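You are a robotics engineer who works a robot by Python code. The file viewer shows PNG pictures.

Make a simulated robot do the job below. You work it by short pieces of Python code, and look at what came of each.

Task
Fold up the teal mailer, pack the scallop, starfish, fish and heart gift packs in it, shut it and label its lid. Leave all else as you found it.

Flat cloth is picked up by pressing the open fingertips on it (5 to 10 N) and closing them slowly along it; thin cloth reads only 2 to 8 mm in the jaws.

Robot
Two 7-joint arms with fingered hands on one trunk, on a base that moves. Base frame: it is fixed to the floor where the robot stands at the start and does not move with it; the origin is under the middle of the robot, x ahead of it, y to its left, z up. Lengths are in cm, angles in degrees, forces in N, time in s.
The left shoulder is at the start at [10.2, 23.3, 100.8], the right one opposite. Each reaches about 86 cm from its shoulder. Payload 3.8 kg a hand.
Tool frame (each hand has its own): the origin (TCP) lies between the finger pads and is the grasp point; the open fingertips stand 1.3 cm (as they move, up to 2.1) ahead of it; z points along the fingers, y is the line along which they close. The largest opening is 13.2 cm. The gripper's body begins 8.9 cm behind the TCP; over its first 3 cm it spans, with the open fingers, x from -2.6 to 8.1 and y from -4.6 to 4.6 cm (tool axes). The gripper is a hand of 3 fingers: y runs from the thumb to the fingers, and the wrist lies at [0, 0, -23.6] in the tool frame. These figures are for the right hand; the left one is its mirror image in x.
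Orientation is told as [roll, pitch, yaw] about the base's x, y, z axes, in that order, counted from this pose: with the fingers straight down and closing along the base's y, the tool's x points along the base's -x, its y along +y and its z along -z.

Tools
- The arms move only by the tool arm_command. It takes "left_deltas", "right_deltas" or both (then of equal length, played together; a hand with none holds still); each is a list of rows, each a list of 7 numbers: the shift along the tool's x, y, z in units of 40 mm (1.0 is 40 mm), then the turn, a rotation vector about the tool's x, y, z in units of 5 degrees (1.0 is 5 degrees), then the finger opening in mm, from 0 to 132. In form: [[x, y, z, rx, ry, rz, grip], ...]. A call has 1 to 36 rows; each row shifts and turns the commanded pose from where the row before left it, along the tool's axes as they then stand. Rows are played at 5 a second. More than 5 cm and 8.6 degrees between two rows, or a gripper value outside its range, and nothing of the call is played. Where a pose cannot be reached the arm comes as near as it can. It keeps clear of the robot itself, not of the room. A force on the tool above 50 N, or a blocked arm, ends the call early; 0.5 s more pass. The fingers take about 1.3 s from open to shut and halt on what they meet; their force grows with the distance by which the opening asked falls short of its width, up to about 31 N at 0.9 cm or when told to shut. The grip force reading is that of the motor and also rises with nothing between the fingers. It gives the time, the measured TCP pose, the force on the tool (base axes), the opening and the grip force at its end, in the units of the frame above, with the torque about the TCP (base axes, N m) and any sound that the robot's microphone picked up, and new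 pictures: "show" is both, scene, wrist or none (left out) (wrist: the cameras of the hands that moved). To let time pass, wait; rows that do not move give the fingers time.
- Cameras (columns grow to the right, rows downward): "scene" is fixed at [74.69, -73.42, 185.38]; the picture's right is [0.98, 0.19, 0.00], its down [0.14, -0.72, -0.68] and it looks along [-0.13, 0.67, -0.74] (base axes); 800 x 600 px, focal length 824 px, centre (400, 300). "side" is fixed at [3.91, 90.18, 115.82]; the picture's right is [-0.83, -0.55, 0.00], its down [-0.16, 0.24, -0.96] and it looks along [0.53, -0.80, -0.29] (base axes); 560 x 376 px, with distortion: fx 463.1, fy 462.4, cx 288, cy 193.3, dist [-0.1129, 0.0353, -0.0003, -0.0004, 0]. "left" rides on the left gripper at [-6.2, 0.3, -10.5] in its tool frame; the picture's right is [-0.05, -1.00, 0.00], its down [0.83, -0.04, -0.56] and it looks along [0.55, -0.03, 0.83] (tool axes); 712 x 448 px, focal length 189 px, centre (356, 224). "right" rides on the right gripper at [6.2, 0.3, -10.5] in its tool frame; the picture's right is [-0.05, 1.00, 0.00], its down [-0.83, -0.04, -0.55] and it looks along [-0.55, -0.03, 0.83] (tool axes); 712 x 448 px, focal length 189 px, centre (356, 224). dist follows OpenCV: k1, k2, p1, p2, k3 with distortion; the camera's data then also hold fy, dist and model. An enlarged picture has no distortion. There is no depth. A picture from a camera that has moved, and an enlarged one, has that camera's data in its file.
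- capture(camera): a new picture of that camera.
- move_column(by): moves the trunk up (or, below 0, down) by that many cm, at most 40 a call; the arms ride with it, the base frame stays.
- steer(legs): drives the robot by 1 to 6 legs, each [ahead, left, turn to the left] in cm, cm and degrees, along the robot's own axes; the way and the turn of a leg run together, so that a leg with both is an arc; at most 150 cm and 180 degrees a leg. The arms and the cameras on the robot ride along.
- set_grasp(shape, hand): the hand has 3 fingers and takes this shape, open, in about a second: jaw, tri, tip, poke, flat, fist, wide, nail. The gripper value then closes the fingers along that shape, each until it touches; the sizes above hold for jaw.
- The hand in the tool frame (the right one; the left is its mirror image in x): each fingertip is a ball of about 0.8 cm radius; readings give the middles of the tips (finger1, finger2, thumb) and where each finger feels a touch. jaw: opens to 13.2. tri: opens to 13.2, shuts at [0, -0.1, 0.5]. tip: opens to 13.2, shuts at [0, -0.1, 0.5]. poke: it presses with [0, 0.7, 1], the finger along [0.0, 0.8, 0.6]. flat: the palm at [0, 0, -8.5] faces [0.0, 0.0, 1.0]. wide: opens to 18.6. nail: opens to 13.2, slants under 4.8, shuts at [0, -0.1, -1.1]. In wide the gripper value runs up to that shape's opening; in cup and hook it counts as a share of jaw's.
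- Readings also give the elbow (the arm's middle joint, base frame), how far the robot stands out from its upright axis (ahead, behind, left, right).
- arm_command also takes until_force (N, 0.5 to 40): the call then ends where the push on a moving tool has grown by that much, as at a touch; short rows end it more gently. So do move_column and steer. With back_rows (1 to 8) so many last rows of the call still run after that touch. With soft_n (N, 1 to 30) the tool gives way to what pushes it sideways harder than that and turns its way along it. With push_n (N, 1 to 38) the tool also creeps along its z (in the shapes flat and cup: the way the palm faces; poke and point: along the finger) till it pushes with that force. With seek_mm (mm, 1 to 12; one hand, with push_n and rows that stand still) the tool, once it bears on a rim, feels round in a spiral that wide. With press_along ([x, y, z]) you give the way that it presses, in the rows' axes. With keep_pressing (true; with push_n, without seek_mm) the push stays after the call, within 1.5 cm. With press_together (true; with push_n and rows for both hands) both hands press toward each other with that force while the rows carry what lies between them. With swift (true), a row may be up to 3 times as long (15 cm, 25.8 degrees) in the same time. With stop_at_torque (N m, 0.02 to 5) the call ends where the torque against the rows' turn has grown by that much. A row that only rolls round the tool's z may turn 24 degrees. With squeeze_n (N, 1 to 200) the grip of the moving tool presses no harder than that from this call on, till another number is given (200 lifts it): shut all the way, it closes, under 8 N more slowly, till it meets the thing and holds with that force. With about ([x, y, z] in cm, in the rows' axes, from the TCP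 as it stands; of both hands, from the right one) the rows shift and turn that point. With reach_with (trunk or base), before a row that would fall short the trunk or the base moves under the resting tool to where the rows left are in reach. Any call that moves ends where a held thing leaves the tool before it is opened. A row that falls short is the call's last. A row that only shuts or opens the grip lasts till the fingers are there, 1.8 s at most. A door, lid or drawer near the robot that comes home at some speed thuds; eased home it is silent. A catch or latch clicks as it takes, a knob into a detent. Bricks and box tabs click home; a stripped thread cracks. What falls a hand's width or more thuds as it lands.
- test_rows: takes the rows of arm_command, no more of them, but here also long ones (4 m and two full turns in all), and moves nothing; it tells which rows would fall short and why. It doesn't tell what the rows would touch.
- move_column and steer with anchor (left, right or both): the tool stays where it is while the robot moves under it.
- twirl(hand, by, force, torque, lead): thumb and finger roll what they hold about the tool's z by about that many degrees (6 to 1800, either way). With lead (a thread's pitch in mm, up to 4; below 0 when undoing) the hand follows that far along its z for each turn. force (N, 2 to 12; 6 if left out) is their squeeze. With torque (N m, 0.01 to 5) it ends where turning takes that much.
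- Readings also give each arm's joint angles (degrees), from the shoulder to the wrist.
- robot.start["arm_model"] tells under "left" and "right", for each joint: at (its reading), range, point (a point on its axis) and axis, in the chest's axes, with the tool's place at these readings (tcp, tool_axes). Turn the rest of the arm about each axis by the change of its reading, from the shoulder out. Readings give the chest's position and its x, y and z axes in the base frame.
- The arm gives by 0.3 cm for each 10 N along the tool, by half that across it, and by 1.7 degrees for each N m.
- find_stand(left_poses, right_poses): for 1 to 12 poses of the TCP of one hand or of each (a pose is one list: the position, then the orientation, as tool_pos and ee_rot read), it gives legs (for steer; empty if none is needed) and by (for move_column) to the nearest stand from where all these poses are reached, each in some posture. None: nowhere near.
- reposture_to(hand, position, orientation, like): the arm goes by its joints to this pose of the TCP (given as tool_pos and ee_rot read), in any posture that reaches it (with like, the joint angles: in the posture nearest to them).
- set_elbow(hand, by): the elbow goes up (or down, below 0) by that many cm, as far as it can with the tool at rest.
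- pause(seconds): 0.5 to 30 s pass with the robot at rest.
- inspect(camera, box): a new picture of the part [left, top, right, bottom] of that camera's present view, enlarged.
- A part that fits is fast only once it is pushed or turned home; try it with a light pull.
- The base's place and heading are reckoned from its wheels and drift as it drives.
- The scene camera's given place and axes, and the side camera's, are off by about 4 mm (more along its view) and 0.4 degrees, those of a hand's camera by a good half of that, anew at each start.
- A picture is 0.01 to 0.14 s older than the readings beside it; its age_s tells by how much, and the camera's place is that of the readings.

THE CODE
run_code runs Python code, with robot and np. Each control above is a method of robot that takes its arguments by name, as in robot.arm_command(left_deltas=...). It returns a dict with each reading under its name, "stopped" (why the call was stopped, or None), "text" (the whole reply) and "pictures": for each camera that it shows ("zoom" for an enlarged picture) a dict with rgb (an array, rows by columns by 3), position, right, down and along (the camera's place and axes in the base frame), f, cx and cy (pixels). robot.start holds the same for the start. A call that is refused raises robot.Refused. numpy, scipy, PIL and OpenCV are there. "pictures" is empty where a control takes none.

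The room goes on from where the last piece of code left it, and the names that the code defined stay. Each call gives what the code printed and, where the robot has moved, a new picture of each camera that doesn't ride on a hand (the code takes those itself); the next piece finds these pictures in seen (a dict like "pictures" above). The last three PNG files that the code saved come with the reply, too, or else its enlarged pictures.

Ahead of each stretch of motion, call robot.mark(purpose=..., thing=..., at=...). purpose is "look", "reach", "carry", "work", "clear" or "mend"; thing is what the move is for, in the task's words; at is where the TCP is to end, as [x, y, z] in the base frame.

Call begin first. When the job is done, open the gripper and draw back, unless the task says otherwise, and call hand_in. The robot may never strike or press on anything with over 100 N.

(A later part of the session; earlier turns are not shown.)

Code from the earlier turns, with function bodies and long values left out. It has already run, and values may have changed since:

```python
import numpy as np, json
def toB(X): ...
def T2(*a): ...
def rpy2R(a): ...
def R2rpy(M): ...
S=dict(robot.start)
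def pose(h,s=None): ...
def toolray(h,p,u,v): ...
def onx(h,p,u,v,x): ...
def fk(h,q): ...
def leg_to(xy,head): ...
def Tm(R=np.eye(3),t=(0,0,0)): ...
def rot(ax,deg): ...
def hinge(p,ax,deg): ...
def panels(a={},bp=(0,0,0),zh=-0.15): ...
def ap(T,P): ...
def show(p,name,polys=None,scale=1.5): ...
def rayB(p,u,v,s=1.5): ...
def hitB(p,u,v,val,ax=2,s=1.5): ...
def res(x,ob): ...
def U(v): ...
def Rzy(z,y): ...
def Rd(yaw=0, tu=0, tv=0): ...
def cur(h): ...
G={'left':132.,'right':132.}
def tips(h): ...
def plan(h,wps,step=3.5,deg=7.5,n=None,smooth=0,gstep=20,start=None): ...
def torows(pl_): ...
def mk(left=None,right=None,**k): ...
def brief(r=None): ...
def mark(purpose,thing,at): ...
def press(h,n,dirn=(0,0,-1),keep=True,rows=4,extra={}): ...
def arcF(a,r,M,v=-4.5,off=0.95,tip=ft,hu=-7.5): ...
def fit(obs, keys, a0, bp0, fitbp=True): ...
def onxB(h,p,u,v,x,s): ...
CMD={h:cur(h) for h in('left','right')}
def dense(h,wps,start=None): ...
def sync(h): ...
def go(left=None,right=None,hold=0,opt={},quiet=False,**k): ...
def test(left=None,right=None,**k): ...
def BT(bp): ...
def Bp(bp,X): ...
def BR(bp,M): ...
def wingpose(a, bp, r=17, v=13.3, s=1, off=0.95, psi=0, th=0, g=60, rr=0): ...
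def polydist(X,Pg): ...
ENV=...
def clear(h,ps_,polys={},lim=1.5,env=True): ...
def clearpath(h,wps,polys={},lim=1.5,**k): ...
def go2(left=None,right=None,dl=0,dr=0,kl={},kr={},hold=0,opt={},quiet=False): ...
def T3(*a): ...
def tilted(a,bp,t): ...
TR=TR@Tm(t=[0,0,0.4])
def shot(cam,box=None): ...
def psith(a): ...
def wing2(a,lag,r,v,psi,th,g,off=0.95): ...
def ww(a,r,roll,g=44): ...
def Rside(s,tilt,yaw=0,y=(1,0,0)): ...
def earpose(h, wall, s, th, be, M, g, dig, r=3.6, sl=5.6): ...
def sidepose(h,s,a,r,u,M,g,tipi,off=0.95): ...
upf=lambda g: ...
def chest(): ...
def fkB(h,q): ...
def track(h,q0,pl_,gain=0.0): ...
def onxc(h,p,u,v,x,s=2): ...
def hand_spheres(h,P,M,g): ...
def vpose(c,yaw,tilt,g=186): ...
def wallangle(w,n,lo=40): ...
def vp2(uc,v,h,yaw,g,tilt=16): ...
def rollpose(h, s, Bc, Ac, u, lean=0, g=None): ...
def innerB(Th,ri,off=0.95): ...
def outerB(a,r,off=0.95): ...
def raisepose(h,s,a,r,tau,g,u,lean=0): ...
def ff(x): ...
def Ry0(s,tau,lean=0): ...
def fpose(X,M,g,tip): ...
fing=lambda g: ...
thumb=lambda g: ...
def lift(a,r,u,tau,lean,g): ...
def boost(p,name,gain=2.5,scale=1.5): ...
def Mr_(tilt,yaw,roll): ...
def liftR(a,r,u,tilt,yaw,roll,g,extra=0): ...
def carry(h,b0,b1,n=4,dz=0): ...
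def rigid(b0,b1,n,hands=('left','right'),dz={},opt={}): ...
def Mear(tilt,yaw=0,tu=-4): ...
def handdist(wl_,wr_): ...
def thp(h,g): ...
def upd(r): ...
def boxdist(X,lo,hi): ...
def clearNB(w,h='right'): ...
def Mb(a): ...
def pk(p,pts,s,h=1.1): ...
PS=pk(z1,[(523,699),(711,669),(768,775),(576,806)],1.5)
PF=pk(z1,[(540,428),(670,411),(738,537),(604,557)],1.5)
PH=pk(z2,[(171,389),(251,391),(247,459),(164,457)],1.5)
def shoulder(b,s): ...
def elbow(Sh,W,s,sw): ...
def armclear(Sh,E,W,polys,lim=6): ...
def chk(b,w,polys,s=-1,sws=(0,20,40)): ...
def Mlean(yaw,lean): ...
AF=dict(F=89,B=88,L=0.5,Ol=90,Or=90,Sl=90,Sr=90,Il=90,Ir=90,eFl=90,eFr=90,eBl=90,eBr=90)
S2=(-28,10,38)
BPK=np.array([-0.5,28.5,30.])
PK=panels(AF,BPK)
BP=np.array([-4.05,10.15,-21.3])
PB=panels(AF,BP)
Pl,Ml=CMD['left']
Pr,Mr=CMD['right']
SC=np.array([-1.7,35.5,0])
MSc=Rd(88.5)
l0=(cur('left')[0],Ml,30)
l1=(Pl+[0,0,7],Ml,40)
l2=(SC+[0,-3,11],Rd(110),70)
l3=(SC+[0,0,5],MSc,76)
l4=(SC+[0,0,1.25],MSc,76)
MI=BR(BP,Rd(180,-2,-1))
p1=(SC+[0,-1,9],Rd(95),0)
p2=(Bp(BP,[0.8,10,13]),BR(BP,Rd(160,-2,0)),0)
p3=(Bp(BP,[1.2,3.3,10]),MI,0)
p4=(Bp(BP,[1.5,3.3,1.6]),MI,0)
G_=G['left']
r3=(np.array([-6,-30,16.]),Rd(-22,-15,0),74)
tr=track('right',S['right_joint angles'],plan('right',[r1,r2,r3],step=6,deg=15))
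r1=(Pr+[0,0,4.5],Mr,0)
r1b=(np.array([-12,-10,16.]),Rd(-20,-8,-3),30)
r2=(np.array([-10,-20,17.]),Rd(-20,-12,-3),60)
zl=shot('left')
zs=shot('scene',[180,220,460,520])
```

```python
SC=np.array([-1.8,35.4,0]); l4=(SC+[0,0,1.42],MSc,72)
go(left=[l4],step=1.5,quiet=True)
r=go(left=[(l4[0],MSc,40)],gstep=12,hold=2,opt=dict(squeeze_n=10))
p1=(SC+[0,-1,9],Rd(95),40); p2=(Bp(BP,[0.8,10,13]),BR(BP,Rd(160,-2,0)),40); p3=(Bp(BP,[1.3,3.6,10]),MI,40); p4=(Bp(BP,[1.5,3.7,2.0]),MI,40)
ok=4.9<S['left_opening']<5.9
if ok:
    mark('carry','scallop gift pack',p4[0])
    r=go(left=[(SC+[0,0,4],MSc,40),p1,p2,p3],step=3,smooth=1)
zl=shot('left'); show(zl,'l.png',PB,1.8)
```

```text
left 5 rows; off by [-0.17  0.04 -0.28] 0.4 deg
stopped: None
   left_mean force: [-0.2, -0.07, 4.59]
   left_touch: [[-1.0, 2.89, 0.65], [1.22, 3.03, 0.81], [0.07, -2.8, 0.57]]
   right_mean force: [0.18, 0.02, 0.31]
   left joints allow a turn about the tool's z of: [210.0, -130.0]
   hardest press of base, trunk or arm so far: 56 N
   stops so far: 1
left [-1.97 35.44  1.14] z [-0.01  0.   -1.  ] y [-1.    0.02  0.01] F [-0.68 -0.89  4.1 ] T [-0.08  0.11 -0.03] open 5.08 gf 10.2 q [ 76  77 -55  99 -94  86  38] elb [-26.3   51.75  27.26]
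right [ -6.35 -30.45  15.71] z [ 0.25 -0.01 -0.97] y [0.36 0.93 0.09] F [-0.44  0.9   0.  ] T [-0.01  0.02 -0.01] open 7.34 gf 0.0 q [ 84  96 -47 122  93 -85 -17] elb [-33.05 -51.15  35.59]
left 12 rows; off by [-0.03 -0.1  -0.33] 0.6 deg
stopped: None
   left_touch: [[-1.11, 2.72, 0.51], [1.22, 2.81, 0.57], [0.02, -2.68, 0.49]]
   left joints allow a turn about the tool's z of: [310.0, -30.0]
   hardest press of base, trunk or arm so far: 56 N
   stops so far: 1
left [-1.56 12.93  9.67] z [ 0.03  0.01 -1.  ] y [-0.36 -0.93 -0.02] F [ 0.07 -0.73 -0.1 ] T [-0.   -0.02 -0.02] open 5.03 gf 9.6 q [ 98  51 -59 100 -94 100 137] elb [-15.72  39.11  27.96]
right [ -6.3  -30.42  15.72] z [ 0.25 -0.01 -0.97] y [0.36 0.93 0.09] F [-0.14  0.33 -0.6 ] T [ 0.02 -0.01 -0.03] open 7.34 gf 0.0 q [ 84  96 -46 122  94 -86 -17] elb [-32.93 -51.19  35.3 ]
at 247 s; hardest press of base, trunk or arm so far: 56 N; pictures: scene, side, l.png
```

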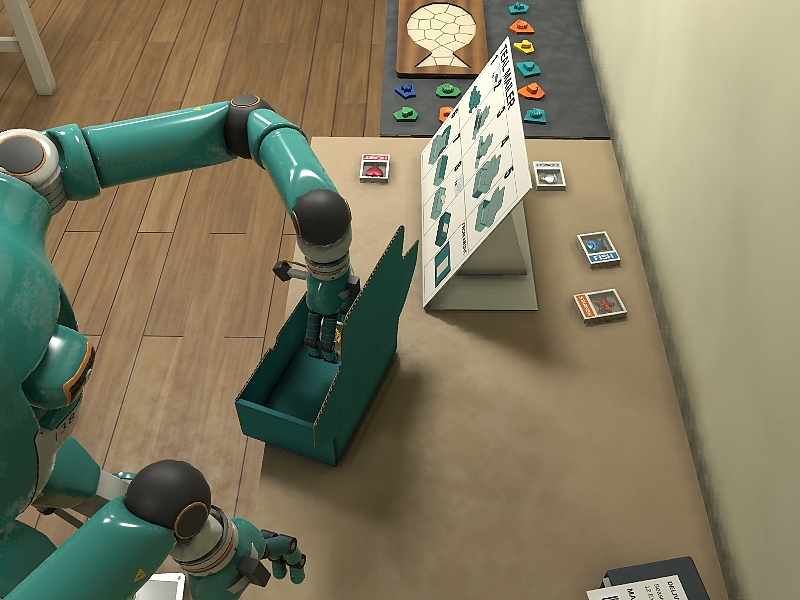

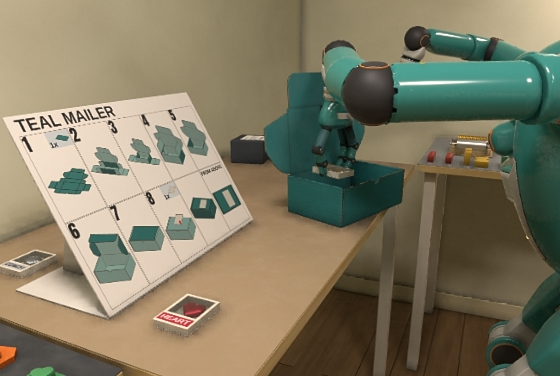

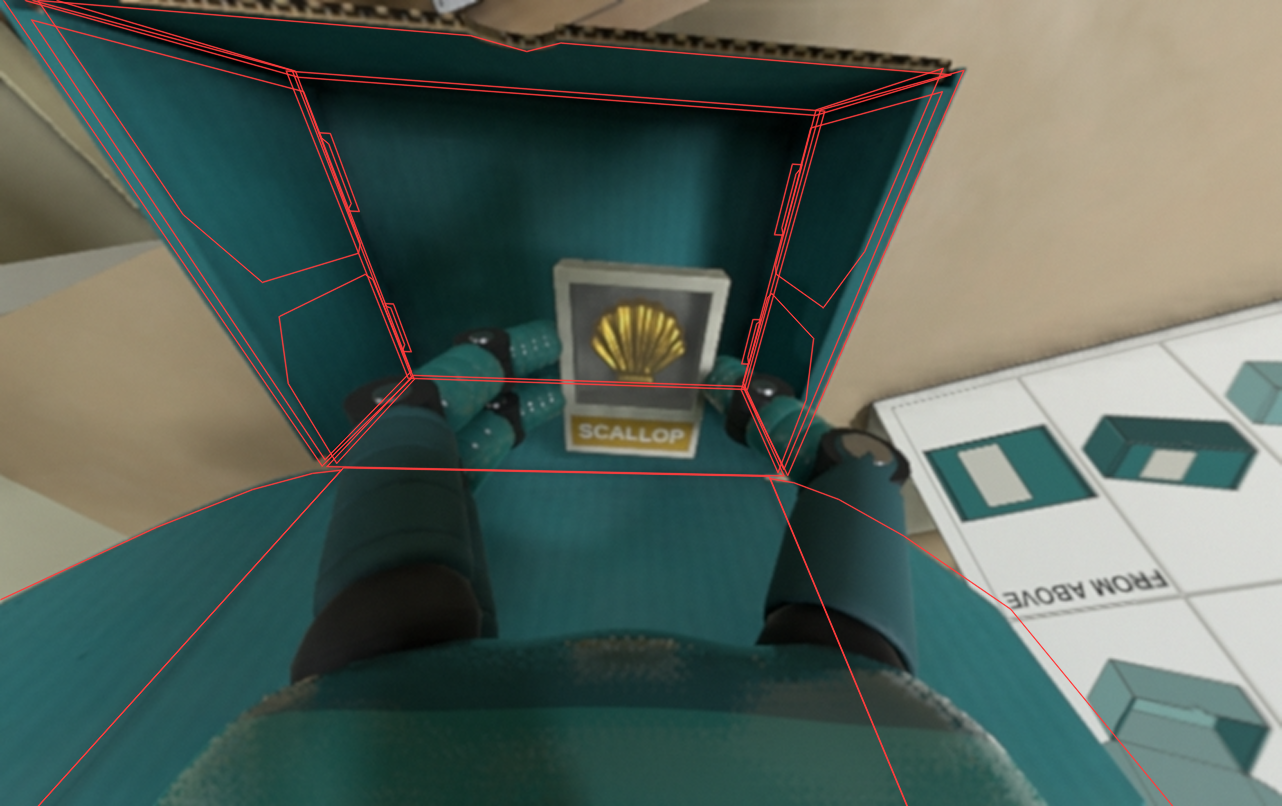

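```python
p4=(Bp(BP,[1.5,3.8,2.8]),MI,40); p5=(Bp(BP,[1.5,3.8,1.5]),MI,40)
go(left=[p4],step=2.5,quiet=True)
r=go(left=[p5],step=0.45,opt=dict(until_force=2.5))
P,M=CMD['left']; G['left']=52
mark('clear','scallop gift pack',P+[0,0,10])
go(left=[(P,M,64)],gstep=6,quiet=True)
MW=BR(BP,Rd(180,-3,0))
q1=(P+[0,0,9.5],M,60); q2=(Bp(BP,[-0.3,11.28,11.8]),MW,40)
r=go(left=[q1,q2],step=3)
zl=shot('left'); show(zl,'l.png',PB,1.8)
```

```text
>> stopped: stopped in row 3 (left hand): the force on the tool changed by as much as was asked; the commanded pose now lies on the row's line, as far along as the tool got
left 3 rows; off by [-0.16  0.05  0.17] 0.5 deg
stopped: stopped in row 3 (left hand): the force on the tool changed by as much as was asked; the commanded pose now lies on the row's line, as far along as the tool got
   left_touch: [[-1.24, 2.77, 0.58], [1.22, 2.73, 0.41], [-0.02, -2.65, 0.37]]
   left joints allow a turn about the tool's z of: [310.0, -40.0]
   hardest press of base, trunk or arm so far: 56 N
   stops so far: 1
   stopped in row 3 (left hand): the force on the tool changed by as much as was asked; the commanded pose now lies on the row's line, as far along as the tool got
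left [-1.44 13.19  1.67] z [ 0.03  0.01 -1.  ] y [-0.36 -0.93 -0.02] F [-0.71  0.03  1.  ] T [-0.03  0.02 -0.04] open 5.03 gf 10.1 q [  91   49  -62   99 -101   93  136] elb [-16.44  39.3   23.85]
right [ -6.33 -30.42  15.7 ] z [ 0.25 -0.01 -0.97] y [0.36 0.93 0.09] F [ 0.84  0.65 -1.5 ] T [0.02 0.05 0.  ] open 7.34 gf 0.1 q [ 84  96 -46 122  94 -86 -17] elb [-33.04 -51.16  35.24]
left 6 rows; off by [0.03 0.06 0.09] 0.3 deg
stopped: None
   left joints allow a turn about the tool's z of: [300.0, -40.0]
   hardest press of base, trunk or arm so far: 56 N
   stops so far: 1
left [-0.21 20.83 11.89] z [ 0.05 -0.02 -1.  ] y [-0.36 -0.93  0.01] F [-0.8  -0.46  0.5 ] T [0.   0.   0.03] open 4.05 gf 0.1 q [ 95  62 -54 100 -91 100 127] elb [-19.09  44.56  29.13]
right [ -6.31 -30.42  15.71] z [ 0.25 -0.01 -0.97] y [0.36 0.93 0.09] F [ 0.34 -0.37  0.6 ] T [ 0.01 -0.01  0.  ] open 7.34 gf 0.1 q [ 84  96 -46 122  94 -86 -17] elb [-33.15 -51.53  35.48]
at 252 s; hardest press of base, trunk or arm so far: 56 N; pictures: scene, side, l.png
```

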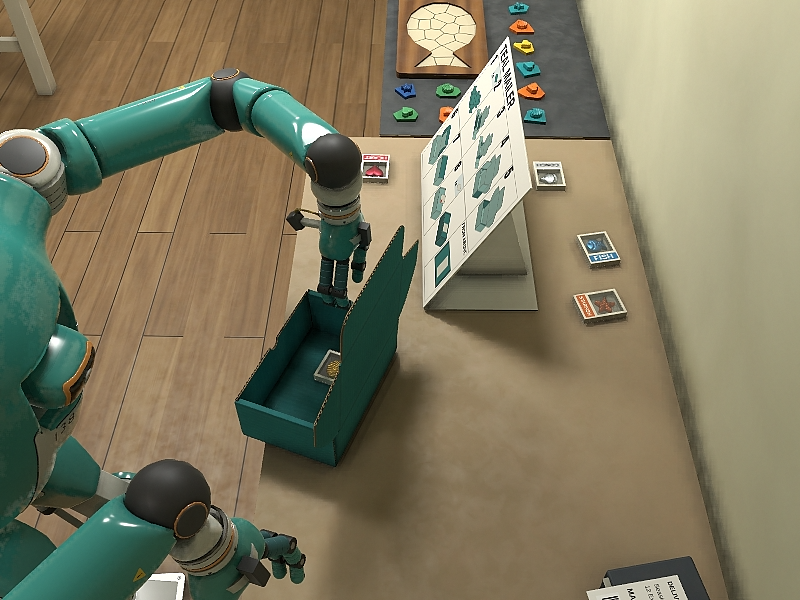

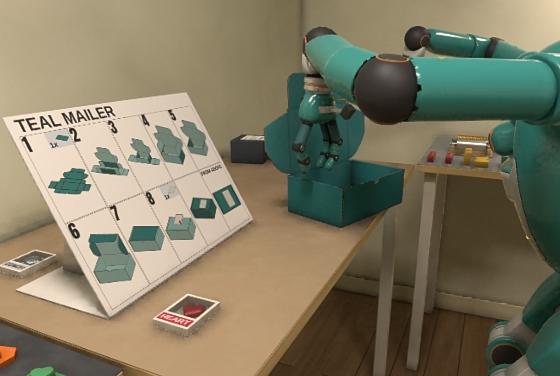

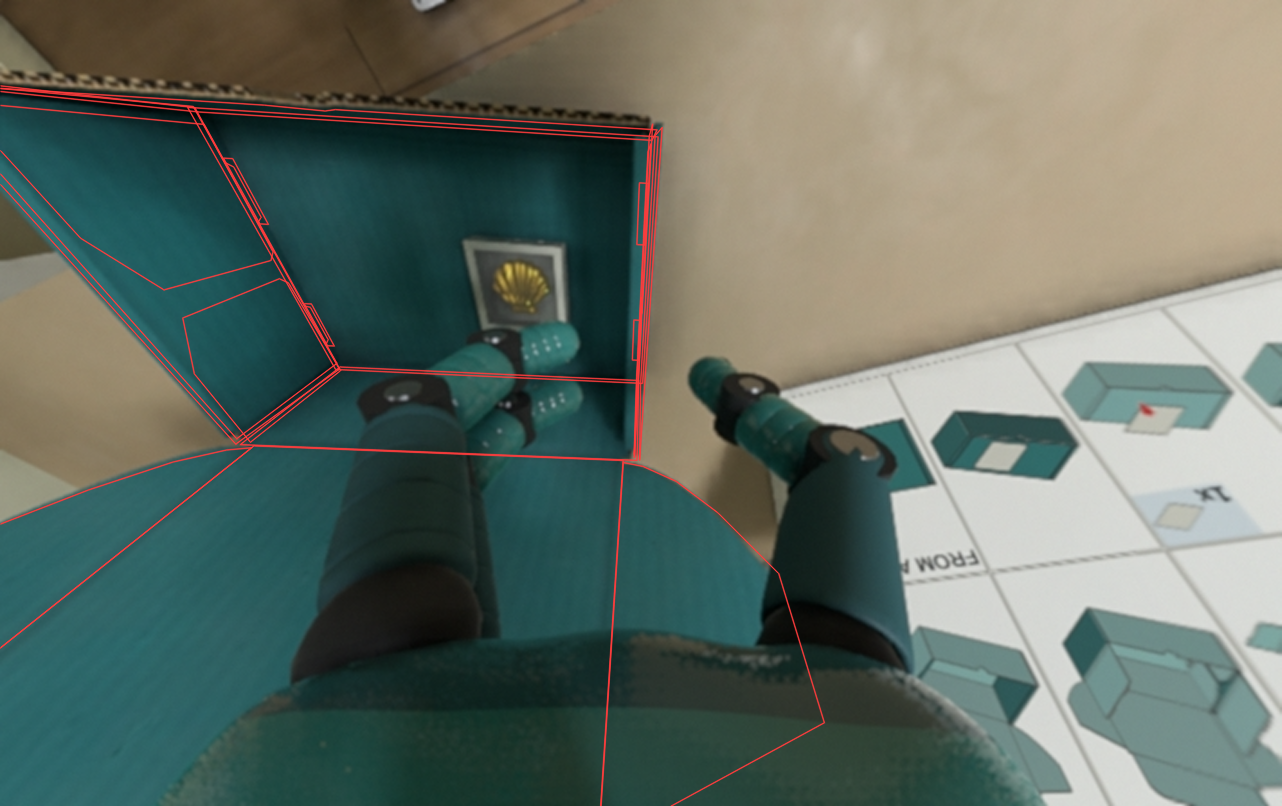

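```python
BPK=np.array([-0.8,26.,20.])
q3=(Bp(BP,[-0.3,11.28,6.0]),MW,32)
T_=BT(BPK)@np.linalg.inv(BT(BP)); qe=(ap(T_,q3[0]),T_[:3,:3]@MW,0)
test(left=[q3,qe])
mark('reach','left wall of the teal mailer',q3[0])
go(left=[q3],step=2.5,quiet=True)
go(left=[(q3[0],MW,0)],gstep=12,hold=1,opt=dict(squeeze_n=22),quiet=True)
mark('carry','teal mailer',qe[0])
r=rigid(BP,BPK,13,hands=('left',),dz={'left':0.05})
BP=BPK.copy(); PB=panels(AF,BP)
zl=shot('left'); show(zl,'l.png',PB,1.8)
zs=shot('scene',[220,140,500,440]); show(zs,'s.png',PB,1.5)
```

```text
5 rows: ['every row is in reach']
stopped: None
   left_touch: [[-1.11, 0.52, 0.35], [1.23, 0.62, 0.41], [0.05, -0.42, 0.3]]
   left joints allow a turn about the tool's z of: [320.0, -20.0]
   hardest press of base, trunk or arm so far: 56 N
   stops so far: 1
left [-4.92 36.55  5.98] z [ 0.05  0.01 -1.  ] y [ 0.34 -0.94  0.  ] F [-0.08  0.12 -0.1 ] T [-0.05  0.01 -0.06] open 0.96 gf 21.5 q [ 77  87 -51 110 -90  87 153] elb [-30.1   54.1   30.42]
right [ -6.31 -30.42  15.75] z [ 0.25 -0.01 -0.97] y [0.36 0.93 0.09] F [-0.67  0.23  0.1 ] T [0.   0.   0.02] open 7.34 gf 0.0 q [ 85  96 -46 122  94 -86 -17] elb [-33.03 -51.75  35.24]
at 259 s; hardest press of base, trunk or arm so far: 56 N; pictures: scene, side, l.png, s.png
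```

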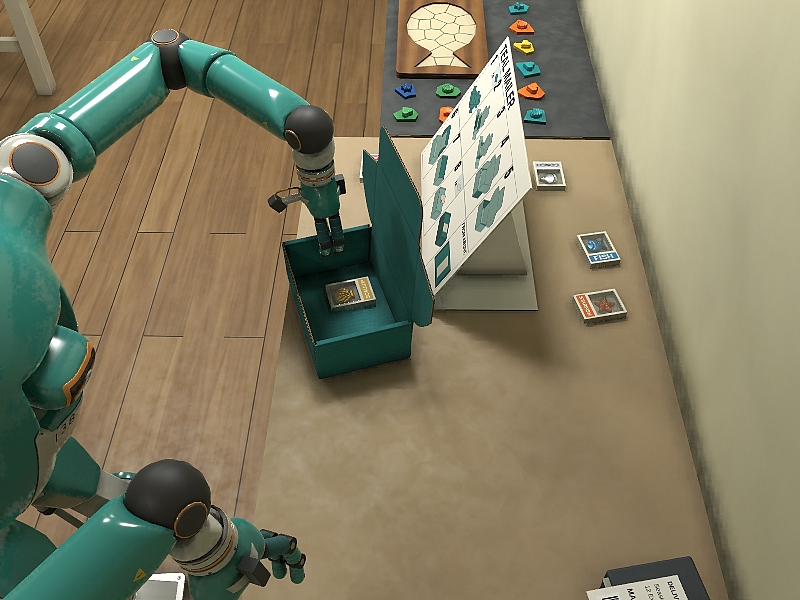

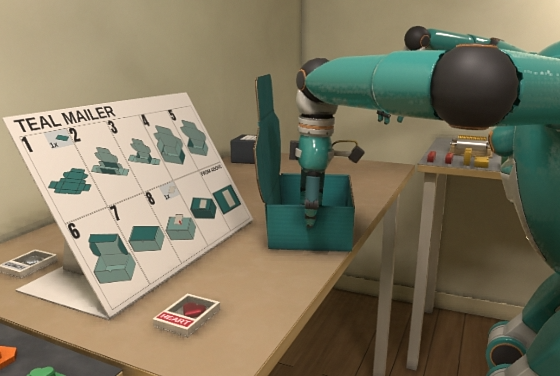

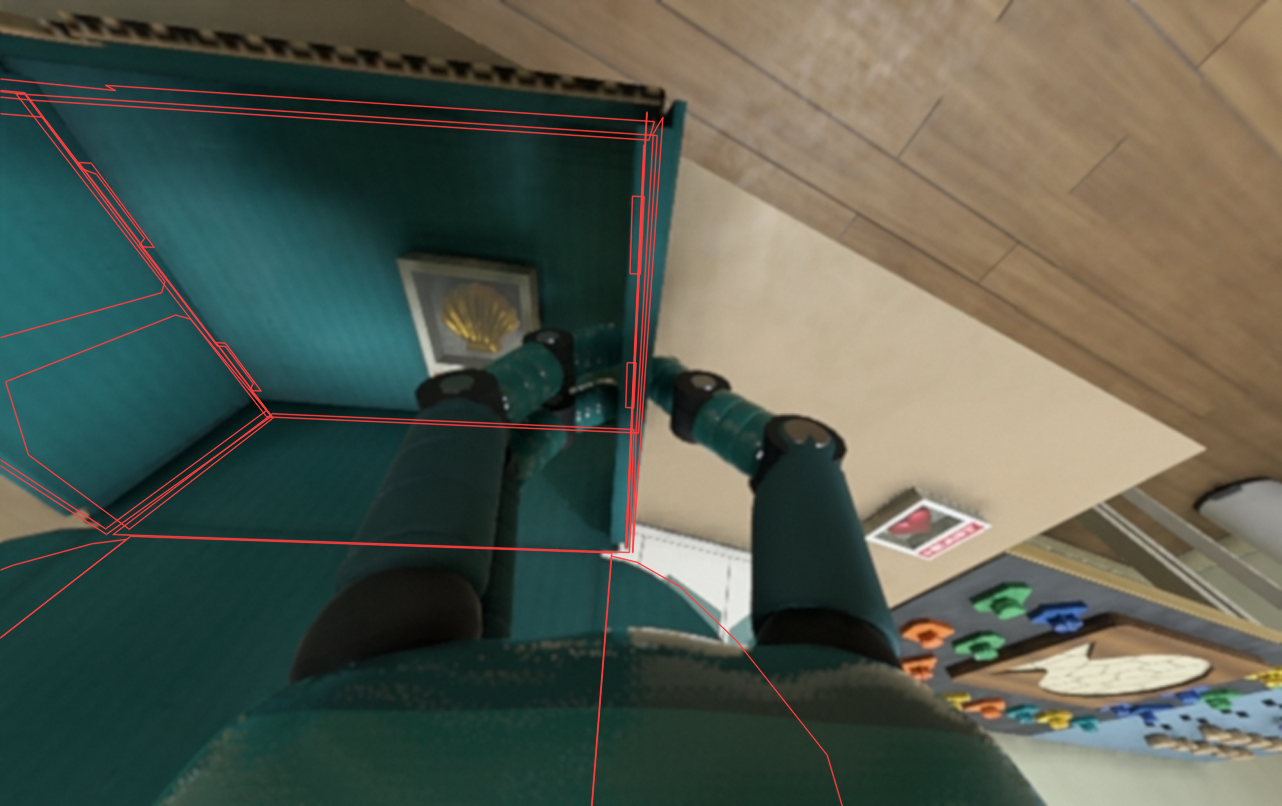

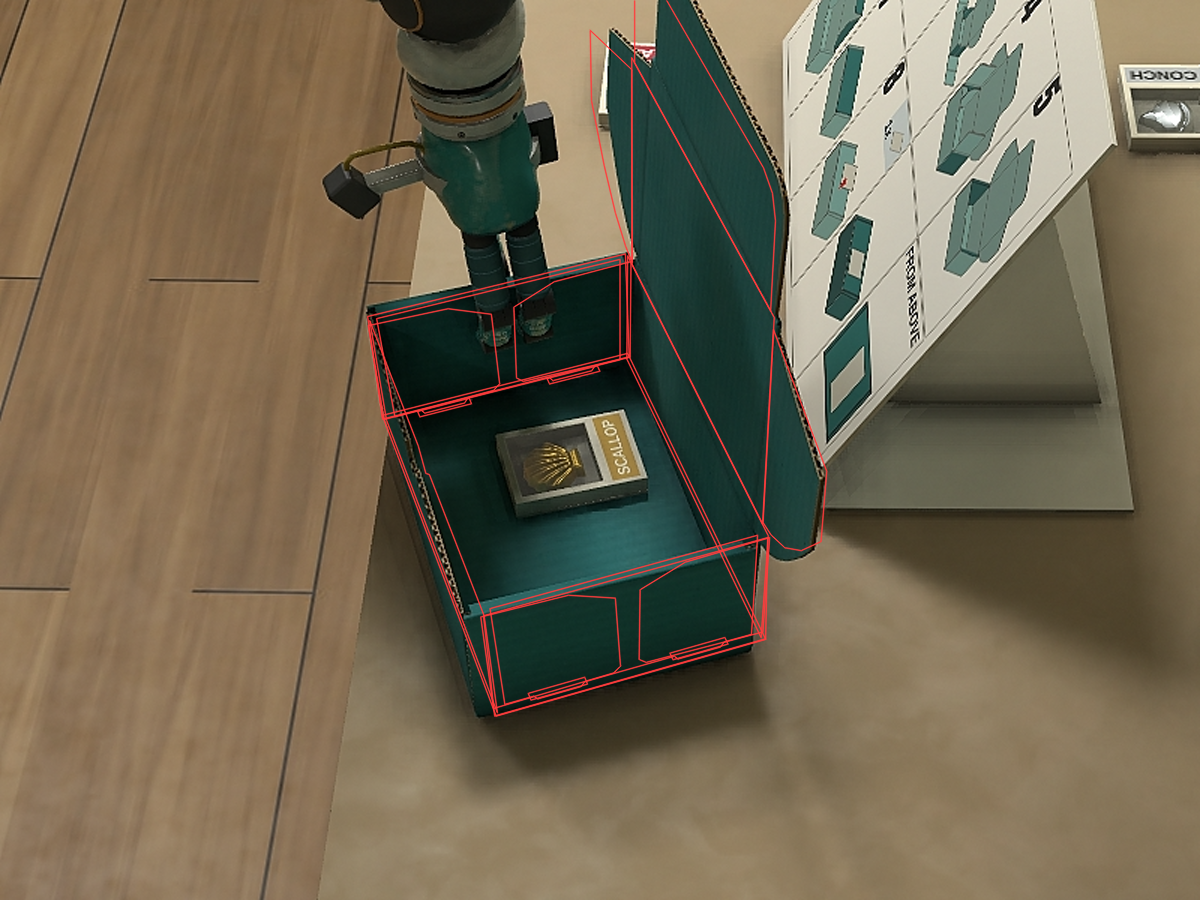

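```python
def basep():
    x,y,t=S['robot x, y, heading']; p=ap(np.linalg.inv(TR),[x,y,0]); return np.array([p[0],p[1],t-np.degrees(np.arctan2(TR[1,0],TR[0,0]))])
def leg(tg,b=None):
    b=basep() if b is None else b; th=np.radians(tg[2]-b[2]); d=rot([0,0,1],-b[2])@np.array([tg[0]-b[0],tg[1]-b[1],0])
    k=1 if abs(th)<1e-3 else (th/2)/np.sin(th/2); a=k*rot([0,0,1],-np.degrees(th)/2)@d
    return [round(float(a[0]),1),round(float(a[1]),1),round(float(np.degrees(th)),1)]
def drive(tg,**k):
    l=leg(tg); r=upd(robot.steer(legs=[l],**k)); print('leg',l,'->',basep())
    for h in('left','right'): CMD[h]=cur(h)
    brief(r); return r
P,M=CMD['left']; G['left']=9
k1=(P+[0,0,6.5],M,36); k2=(np.array([-10,45,14.]),Rd(130,-8,0),60); k3=(np.array([-14,50,13.]),Rd(70,-10,0),76)
clearpath('left',[k1,k2,k3],PB,start=(P,M)); test(left=[k1,k2,k3])
mark('clear','teal mailer',k3[0])
go(left=[(P,M,32)],gstep=12,quiet=True)
go(left=[k1,k2,k3],step=3,deg=8.3,smooth=1)
print(basep(),leg((-29,10,38)))
zs=shot('scene',[220,140,500,440]); show(zs,'s.png',PB,1.5)
```

```text
left {'eFl': (0.2, 'f1tip', '0/27'), 'eBl': (0.2, 'f2tip', '0/27'), 'Ol': (0.1, 'thtip', '0/27'), 'Il': (0.1, 'f1tip', '0/27')}
13 rows: ['every row is in reach']
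left 18 rows; off by [0.16 0.03 0.09] 0.2 deg
stopped: None
   left joints allow a turn about the tool's z of: [170.0, -180.0]
   hardest press of base, trunk or arm so far: 56 N
   stops so far: 1
left [-13.84  50.03  13.09] z [ 0.17 -0.   -0.99] y [-0.93  0.34 -0.16] F [ 0.35  0.75 -0.7 ] T [ 0.01 -0.02  0.01] open 7.5 gf 0.0 q [ 71 125 -58 117 -70  65  -5] elb [-46.49  54.75  43.3 ]
right [ -6.32 -30.41  15.7 ] z [ 0.25 -0.01 -0.97] y [0.36 0.93 0.09] F [0.55 0.2  0.  ] T [ 0.01 -0.01  0.01] open 7.34 gf 0.1 q [ 84  96 -46 122  94 -86 -17] elb [-33.13 -51.49  35.5 ]
[-52.61   1.85   0.31] [25.4, -0.1, 37.7]
at 264 s; hardest press of base, trunk or arm so far: 56 N; pictures: scene, side, s.png
```

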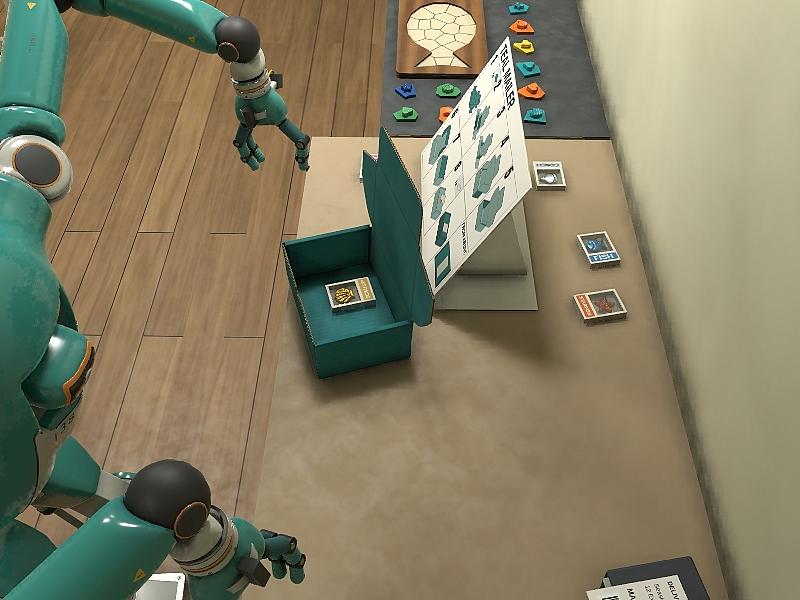

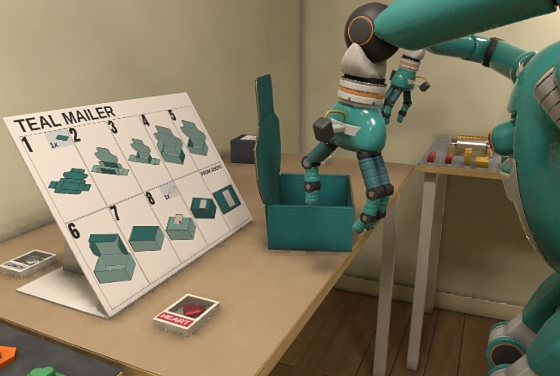

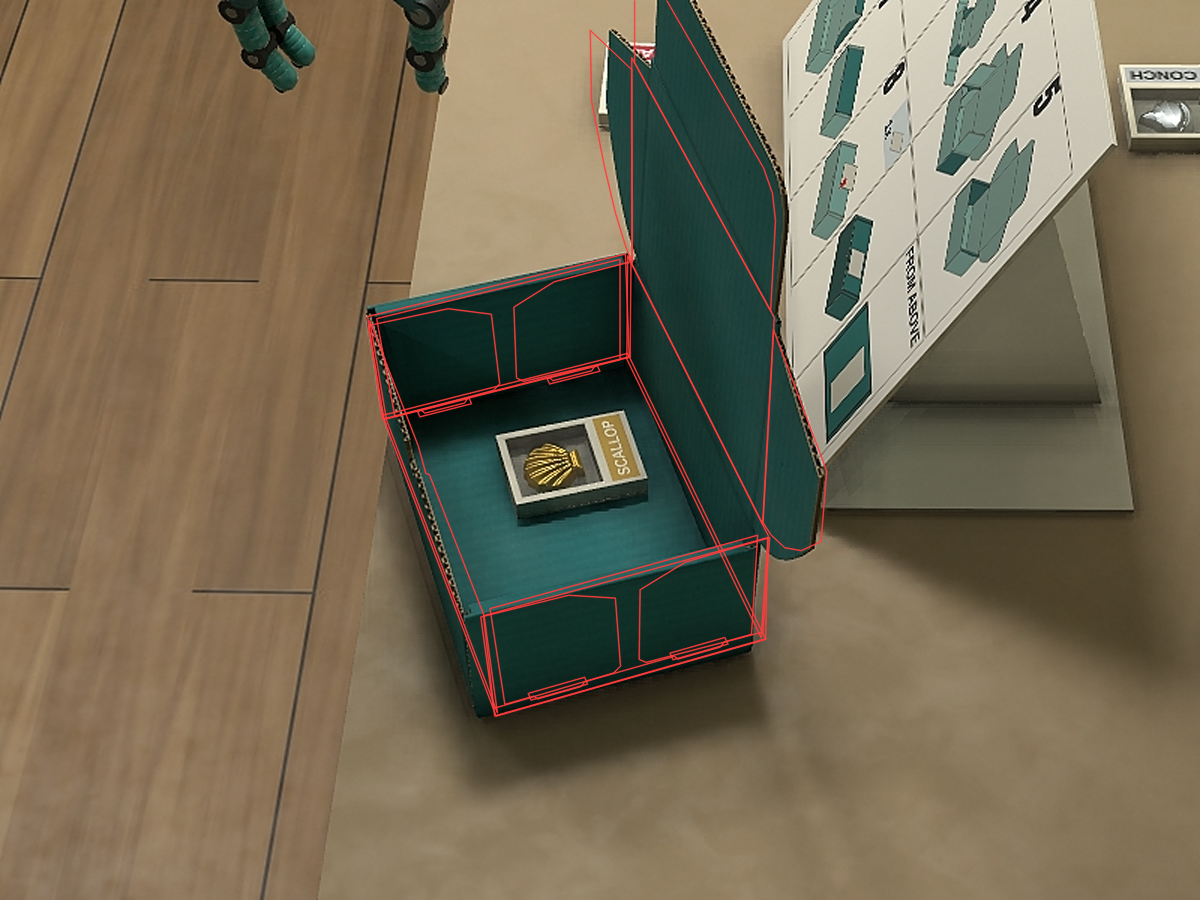

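```python
BP=np.array([-1.3,26.,18.2]); AF.update(B=86.5,F=88); PB=panels(AF,BP)
mark('reach','starfish gift pack',[27,12.6,15.7])
r=drive((-29.5,10,38))
zr=shot('right'); show(zr,'r.png',{'s':PS,'f':PF,'card':ENV['card'],'foot':ENV['cardfoot']},1.8)
zl=shot('left'); show(zl,'l.png',{'h':PH,'card':ENV['card'],**PB},1.8)
```

```text
leg [25.0, 0.1, 37.7] -> [-29.94   9.88  38.01]
stopped: None
   hardest press of base, trunk or arm so far: 56 N
   stops so far: 1
left [-28.6   71.52  13.03] z [ 0.14  0.11 -0.98] y [-0.94 -0.3  -0.16] F [0.22 0.06 0.4 ] T [-0.01 -0.03 -0.02] open 7.5 gf 0.1 q [ 71 125 -58 117 -70  64  -4] elb [-57.53  54.91  43.14]
right [26.66 12.82 15.76] z [ 0.2   0.15 -0.97] y [-0.28  0.96  0.09] F [ 0.14 -0.84 -0.2 ] T [-0.03  0.01 -0.01] open 7.34 gf 0.0 q [ 84  96 -46 122  94 -86 -17] elb [ 18.43 -20.2   35.54]
at 267 s; hardest press of base, trunk or arm so far: 56 N; pictures: scene, side, r.png, l.png
```

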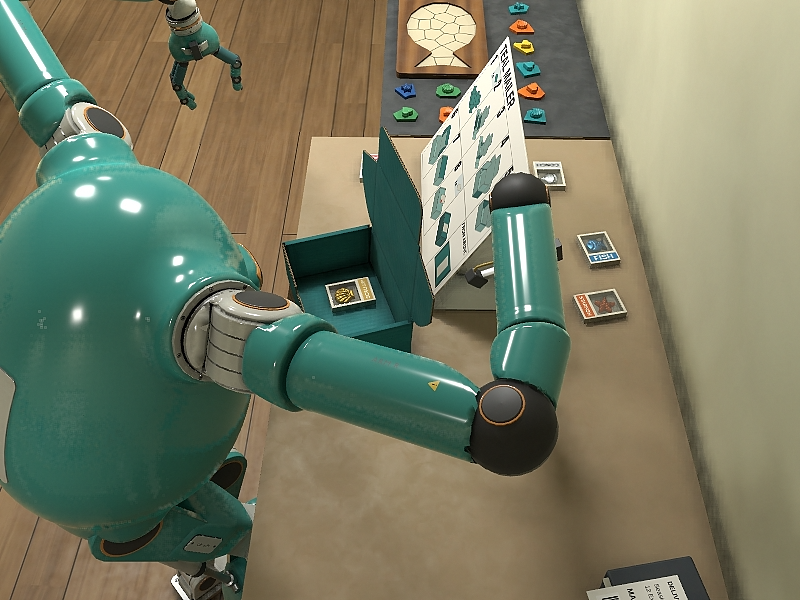

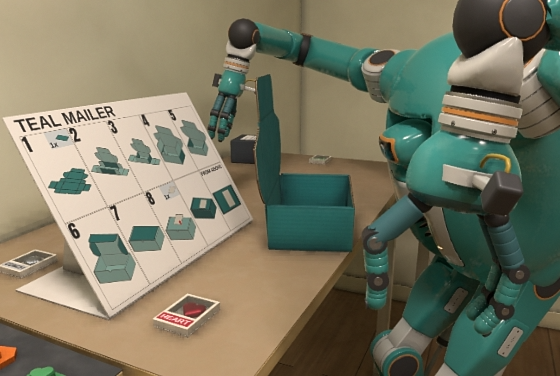

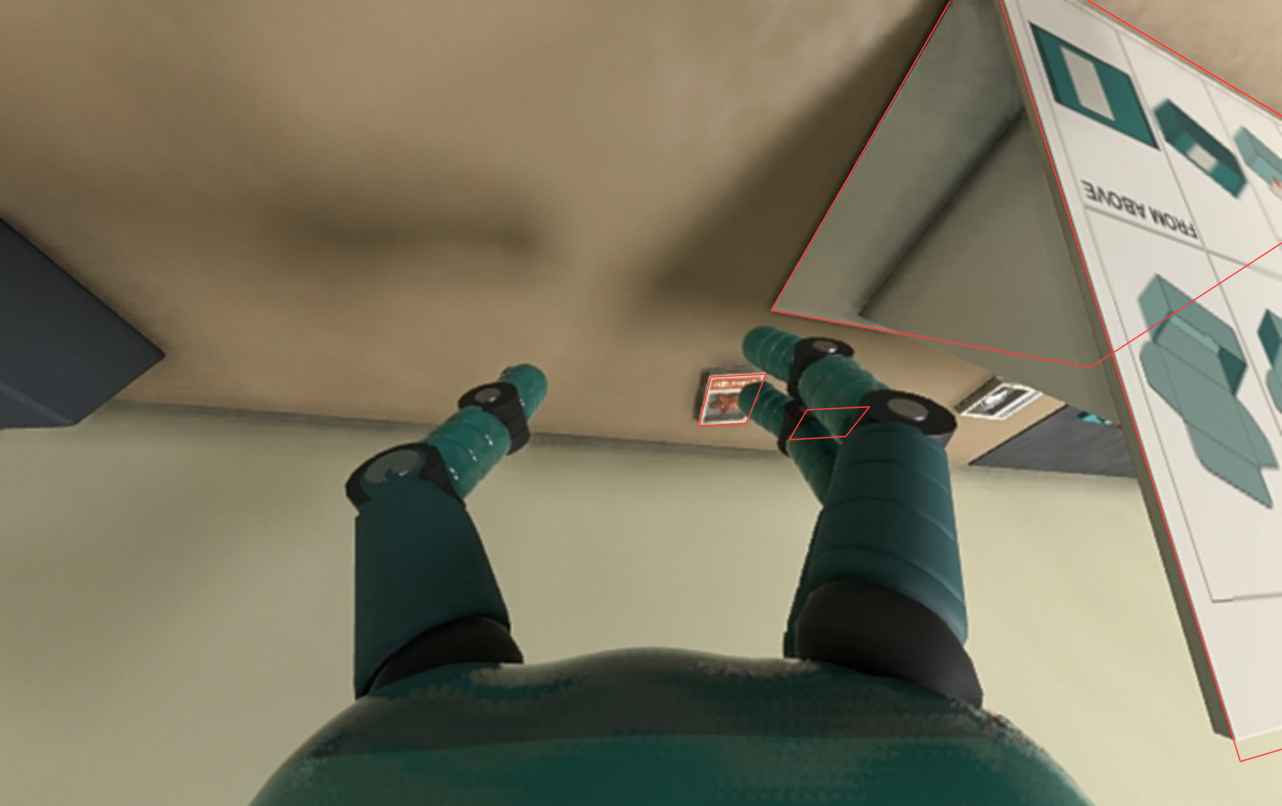

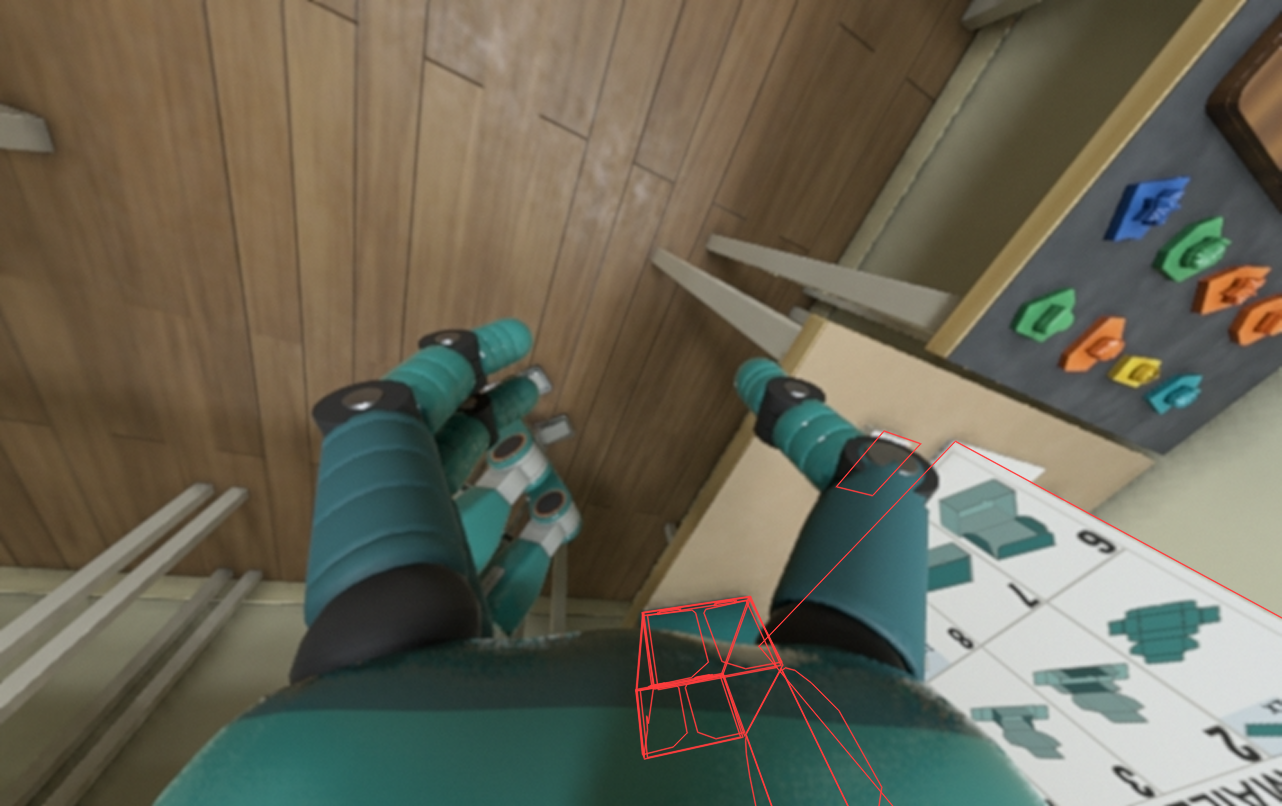

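```python
def armpath(h,wps,polys,lim=6,start=None,q0=None):
    pl_=plan(h,wps,step=4,deg=12,gstep=200,start=start); tr=track(h,S[h+'_joint angles'] if q0 is None else q0,pl_); best={}
    for i,(q,e) in enumerate(tr):
        pts=fkB(h,q)[2]
        for n,v in armclear(pts[1],pts[3],pts[5],{**ENV,**polys},lim).items():
            if n not in best or v[0]<best[n][0]: best[n]=(*v,f'{i+1}/{len(tr)}')
    Qs=np.array([q for q,e in tr]); print(h,'arm',best,'| last q',Qs[-1].round(0),'elbow',tr[-1][1].round(0),'min elbow h %.0f'%min(e[2] for q,e in tr),'qmin',Qs.min(0).round(0),'qmax',Qs.max(0).round(0)); return Qs[-1]
ST=np.array([41.2,27.35,0]); MS_=Mlean(11.8,-7)
s1=(np.array([37.5,17,12.]),Mlean(14,-8),76); s2=(ST+[0,-0.5,6],MS_,76); s3=(ST+[0,0,1.4],MS_,72)
clearpath('right',[s1,s2,s3],PB,lim=4); armpath('right',[s1,s2,s3],PB); test(right=[s1,s2,s3])
```

```text
right {'table': (0.3, 'f1tip', '20/20')}
right arm {'card': (5.0, 24, '8/8')} | last q [ 92.  52. -60.  59.  76. -86. -38.] elbow [22.  1. 25.] min elbow h 25 qmin [ 86.  52. -60.  59.  76. -94. -38.] qmax [ 95.  90. -48. 113.  91. -86. -21.]
5 rows: ['every row is in reach']
at 267 s; hardest press of base, trunk or arm so far: 56 N; pictures: scene, side
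```

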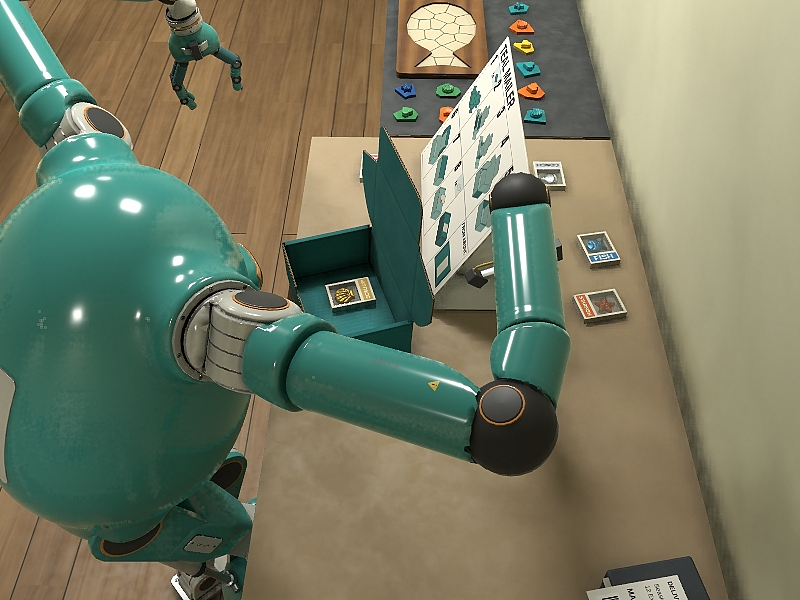

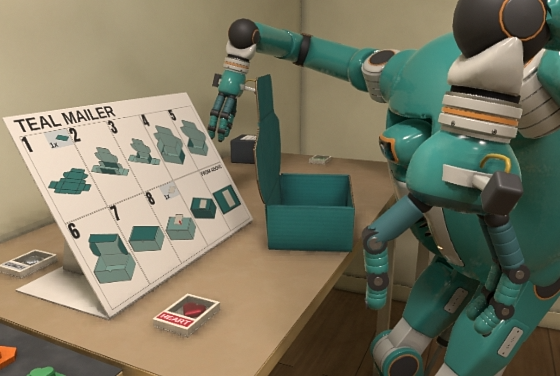

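```python
mark('reach','starfish gift pack',s3[0])
r=go(right=[s1,s2],step=2.5,smooth=1)
zr=shot('right',[200,80,520,300]); show(zr,'r.png',{'s':PS,'f':PF,'foot':ENV['cardfoot']},1.8)
```

```text
right 10 rows; off by [ 0.03  0.12 -0.18] 0.6 deg
stopped: None
   right joints allow a turn about the tool's z of: [210.0, -130.0]
   hardest press of base, trunk or arm so far: 56 N
   stops so far: 1
left [-28.63  71.48  13.05] z [ 0.14  0.11 -0.98] y [-0.94 -0.3  -0.16] F [-0.24  0.35 -0.2 ] T [-0.01  0.02  0.  ] open 7.5 gf 0.1 q [ 71 125 -58 117 -70  64  -4] elb [-57.53  54.91  43.14]
right [41.23 26.97  5.82] z [ 0.12  0.02 -0.99] y [-0.21  0.98 -0.01] F [-0.17 -0.88  0.5 ] T [-0.05 -0.   -0.05] open 7.52 gf 0.1 q [ 95  54 -58  61  76 -91 -38] elb [22.69  1.11 27.31]
at 269 s; hardest press of base, trunk or arm so far: 56 N; pictures: scene, side, r.png
```

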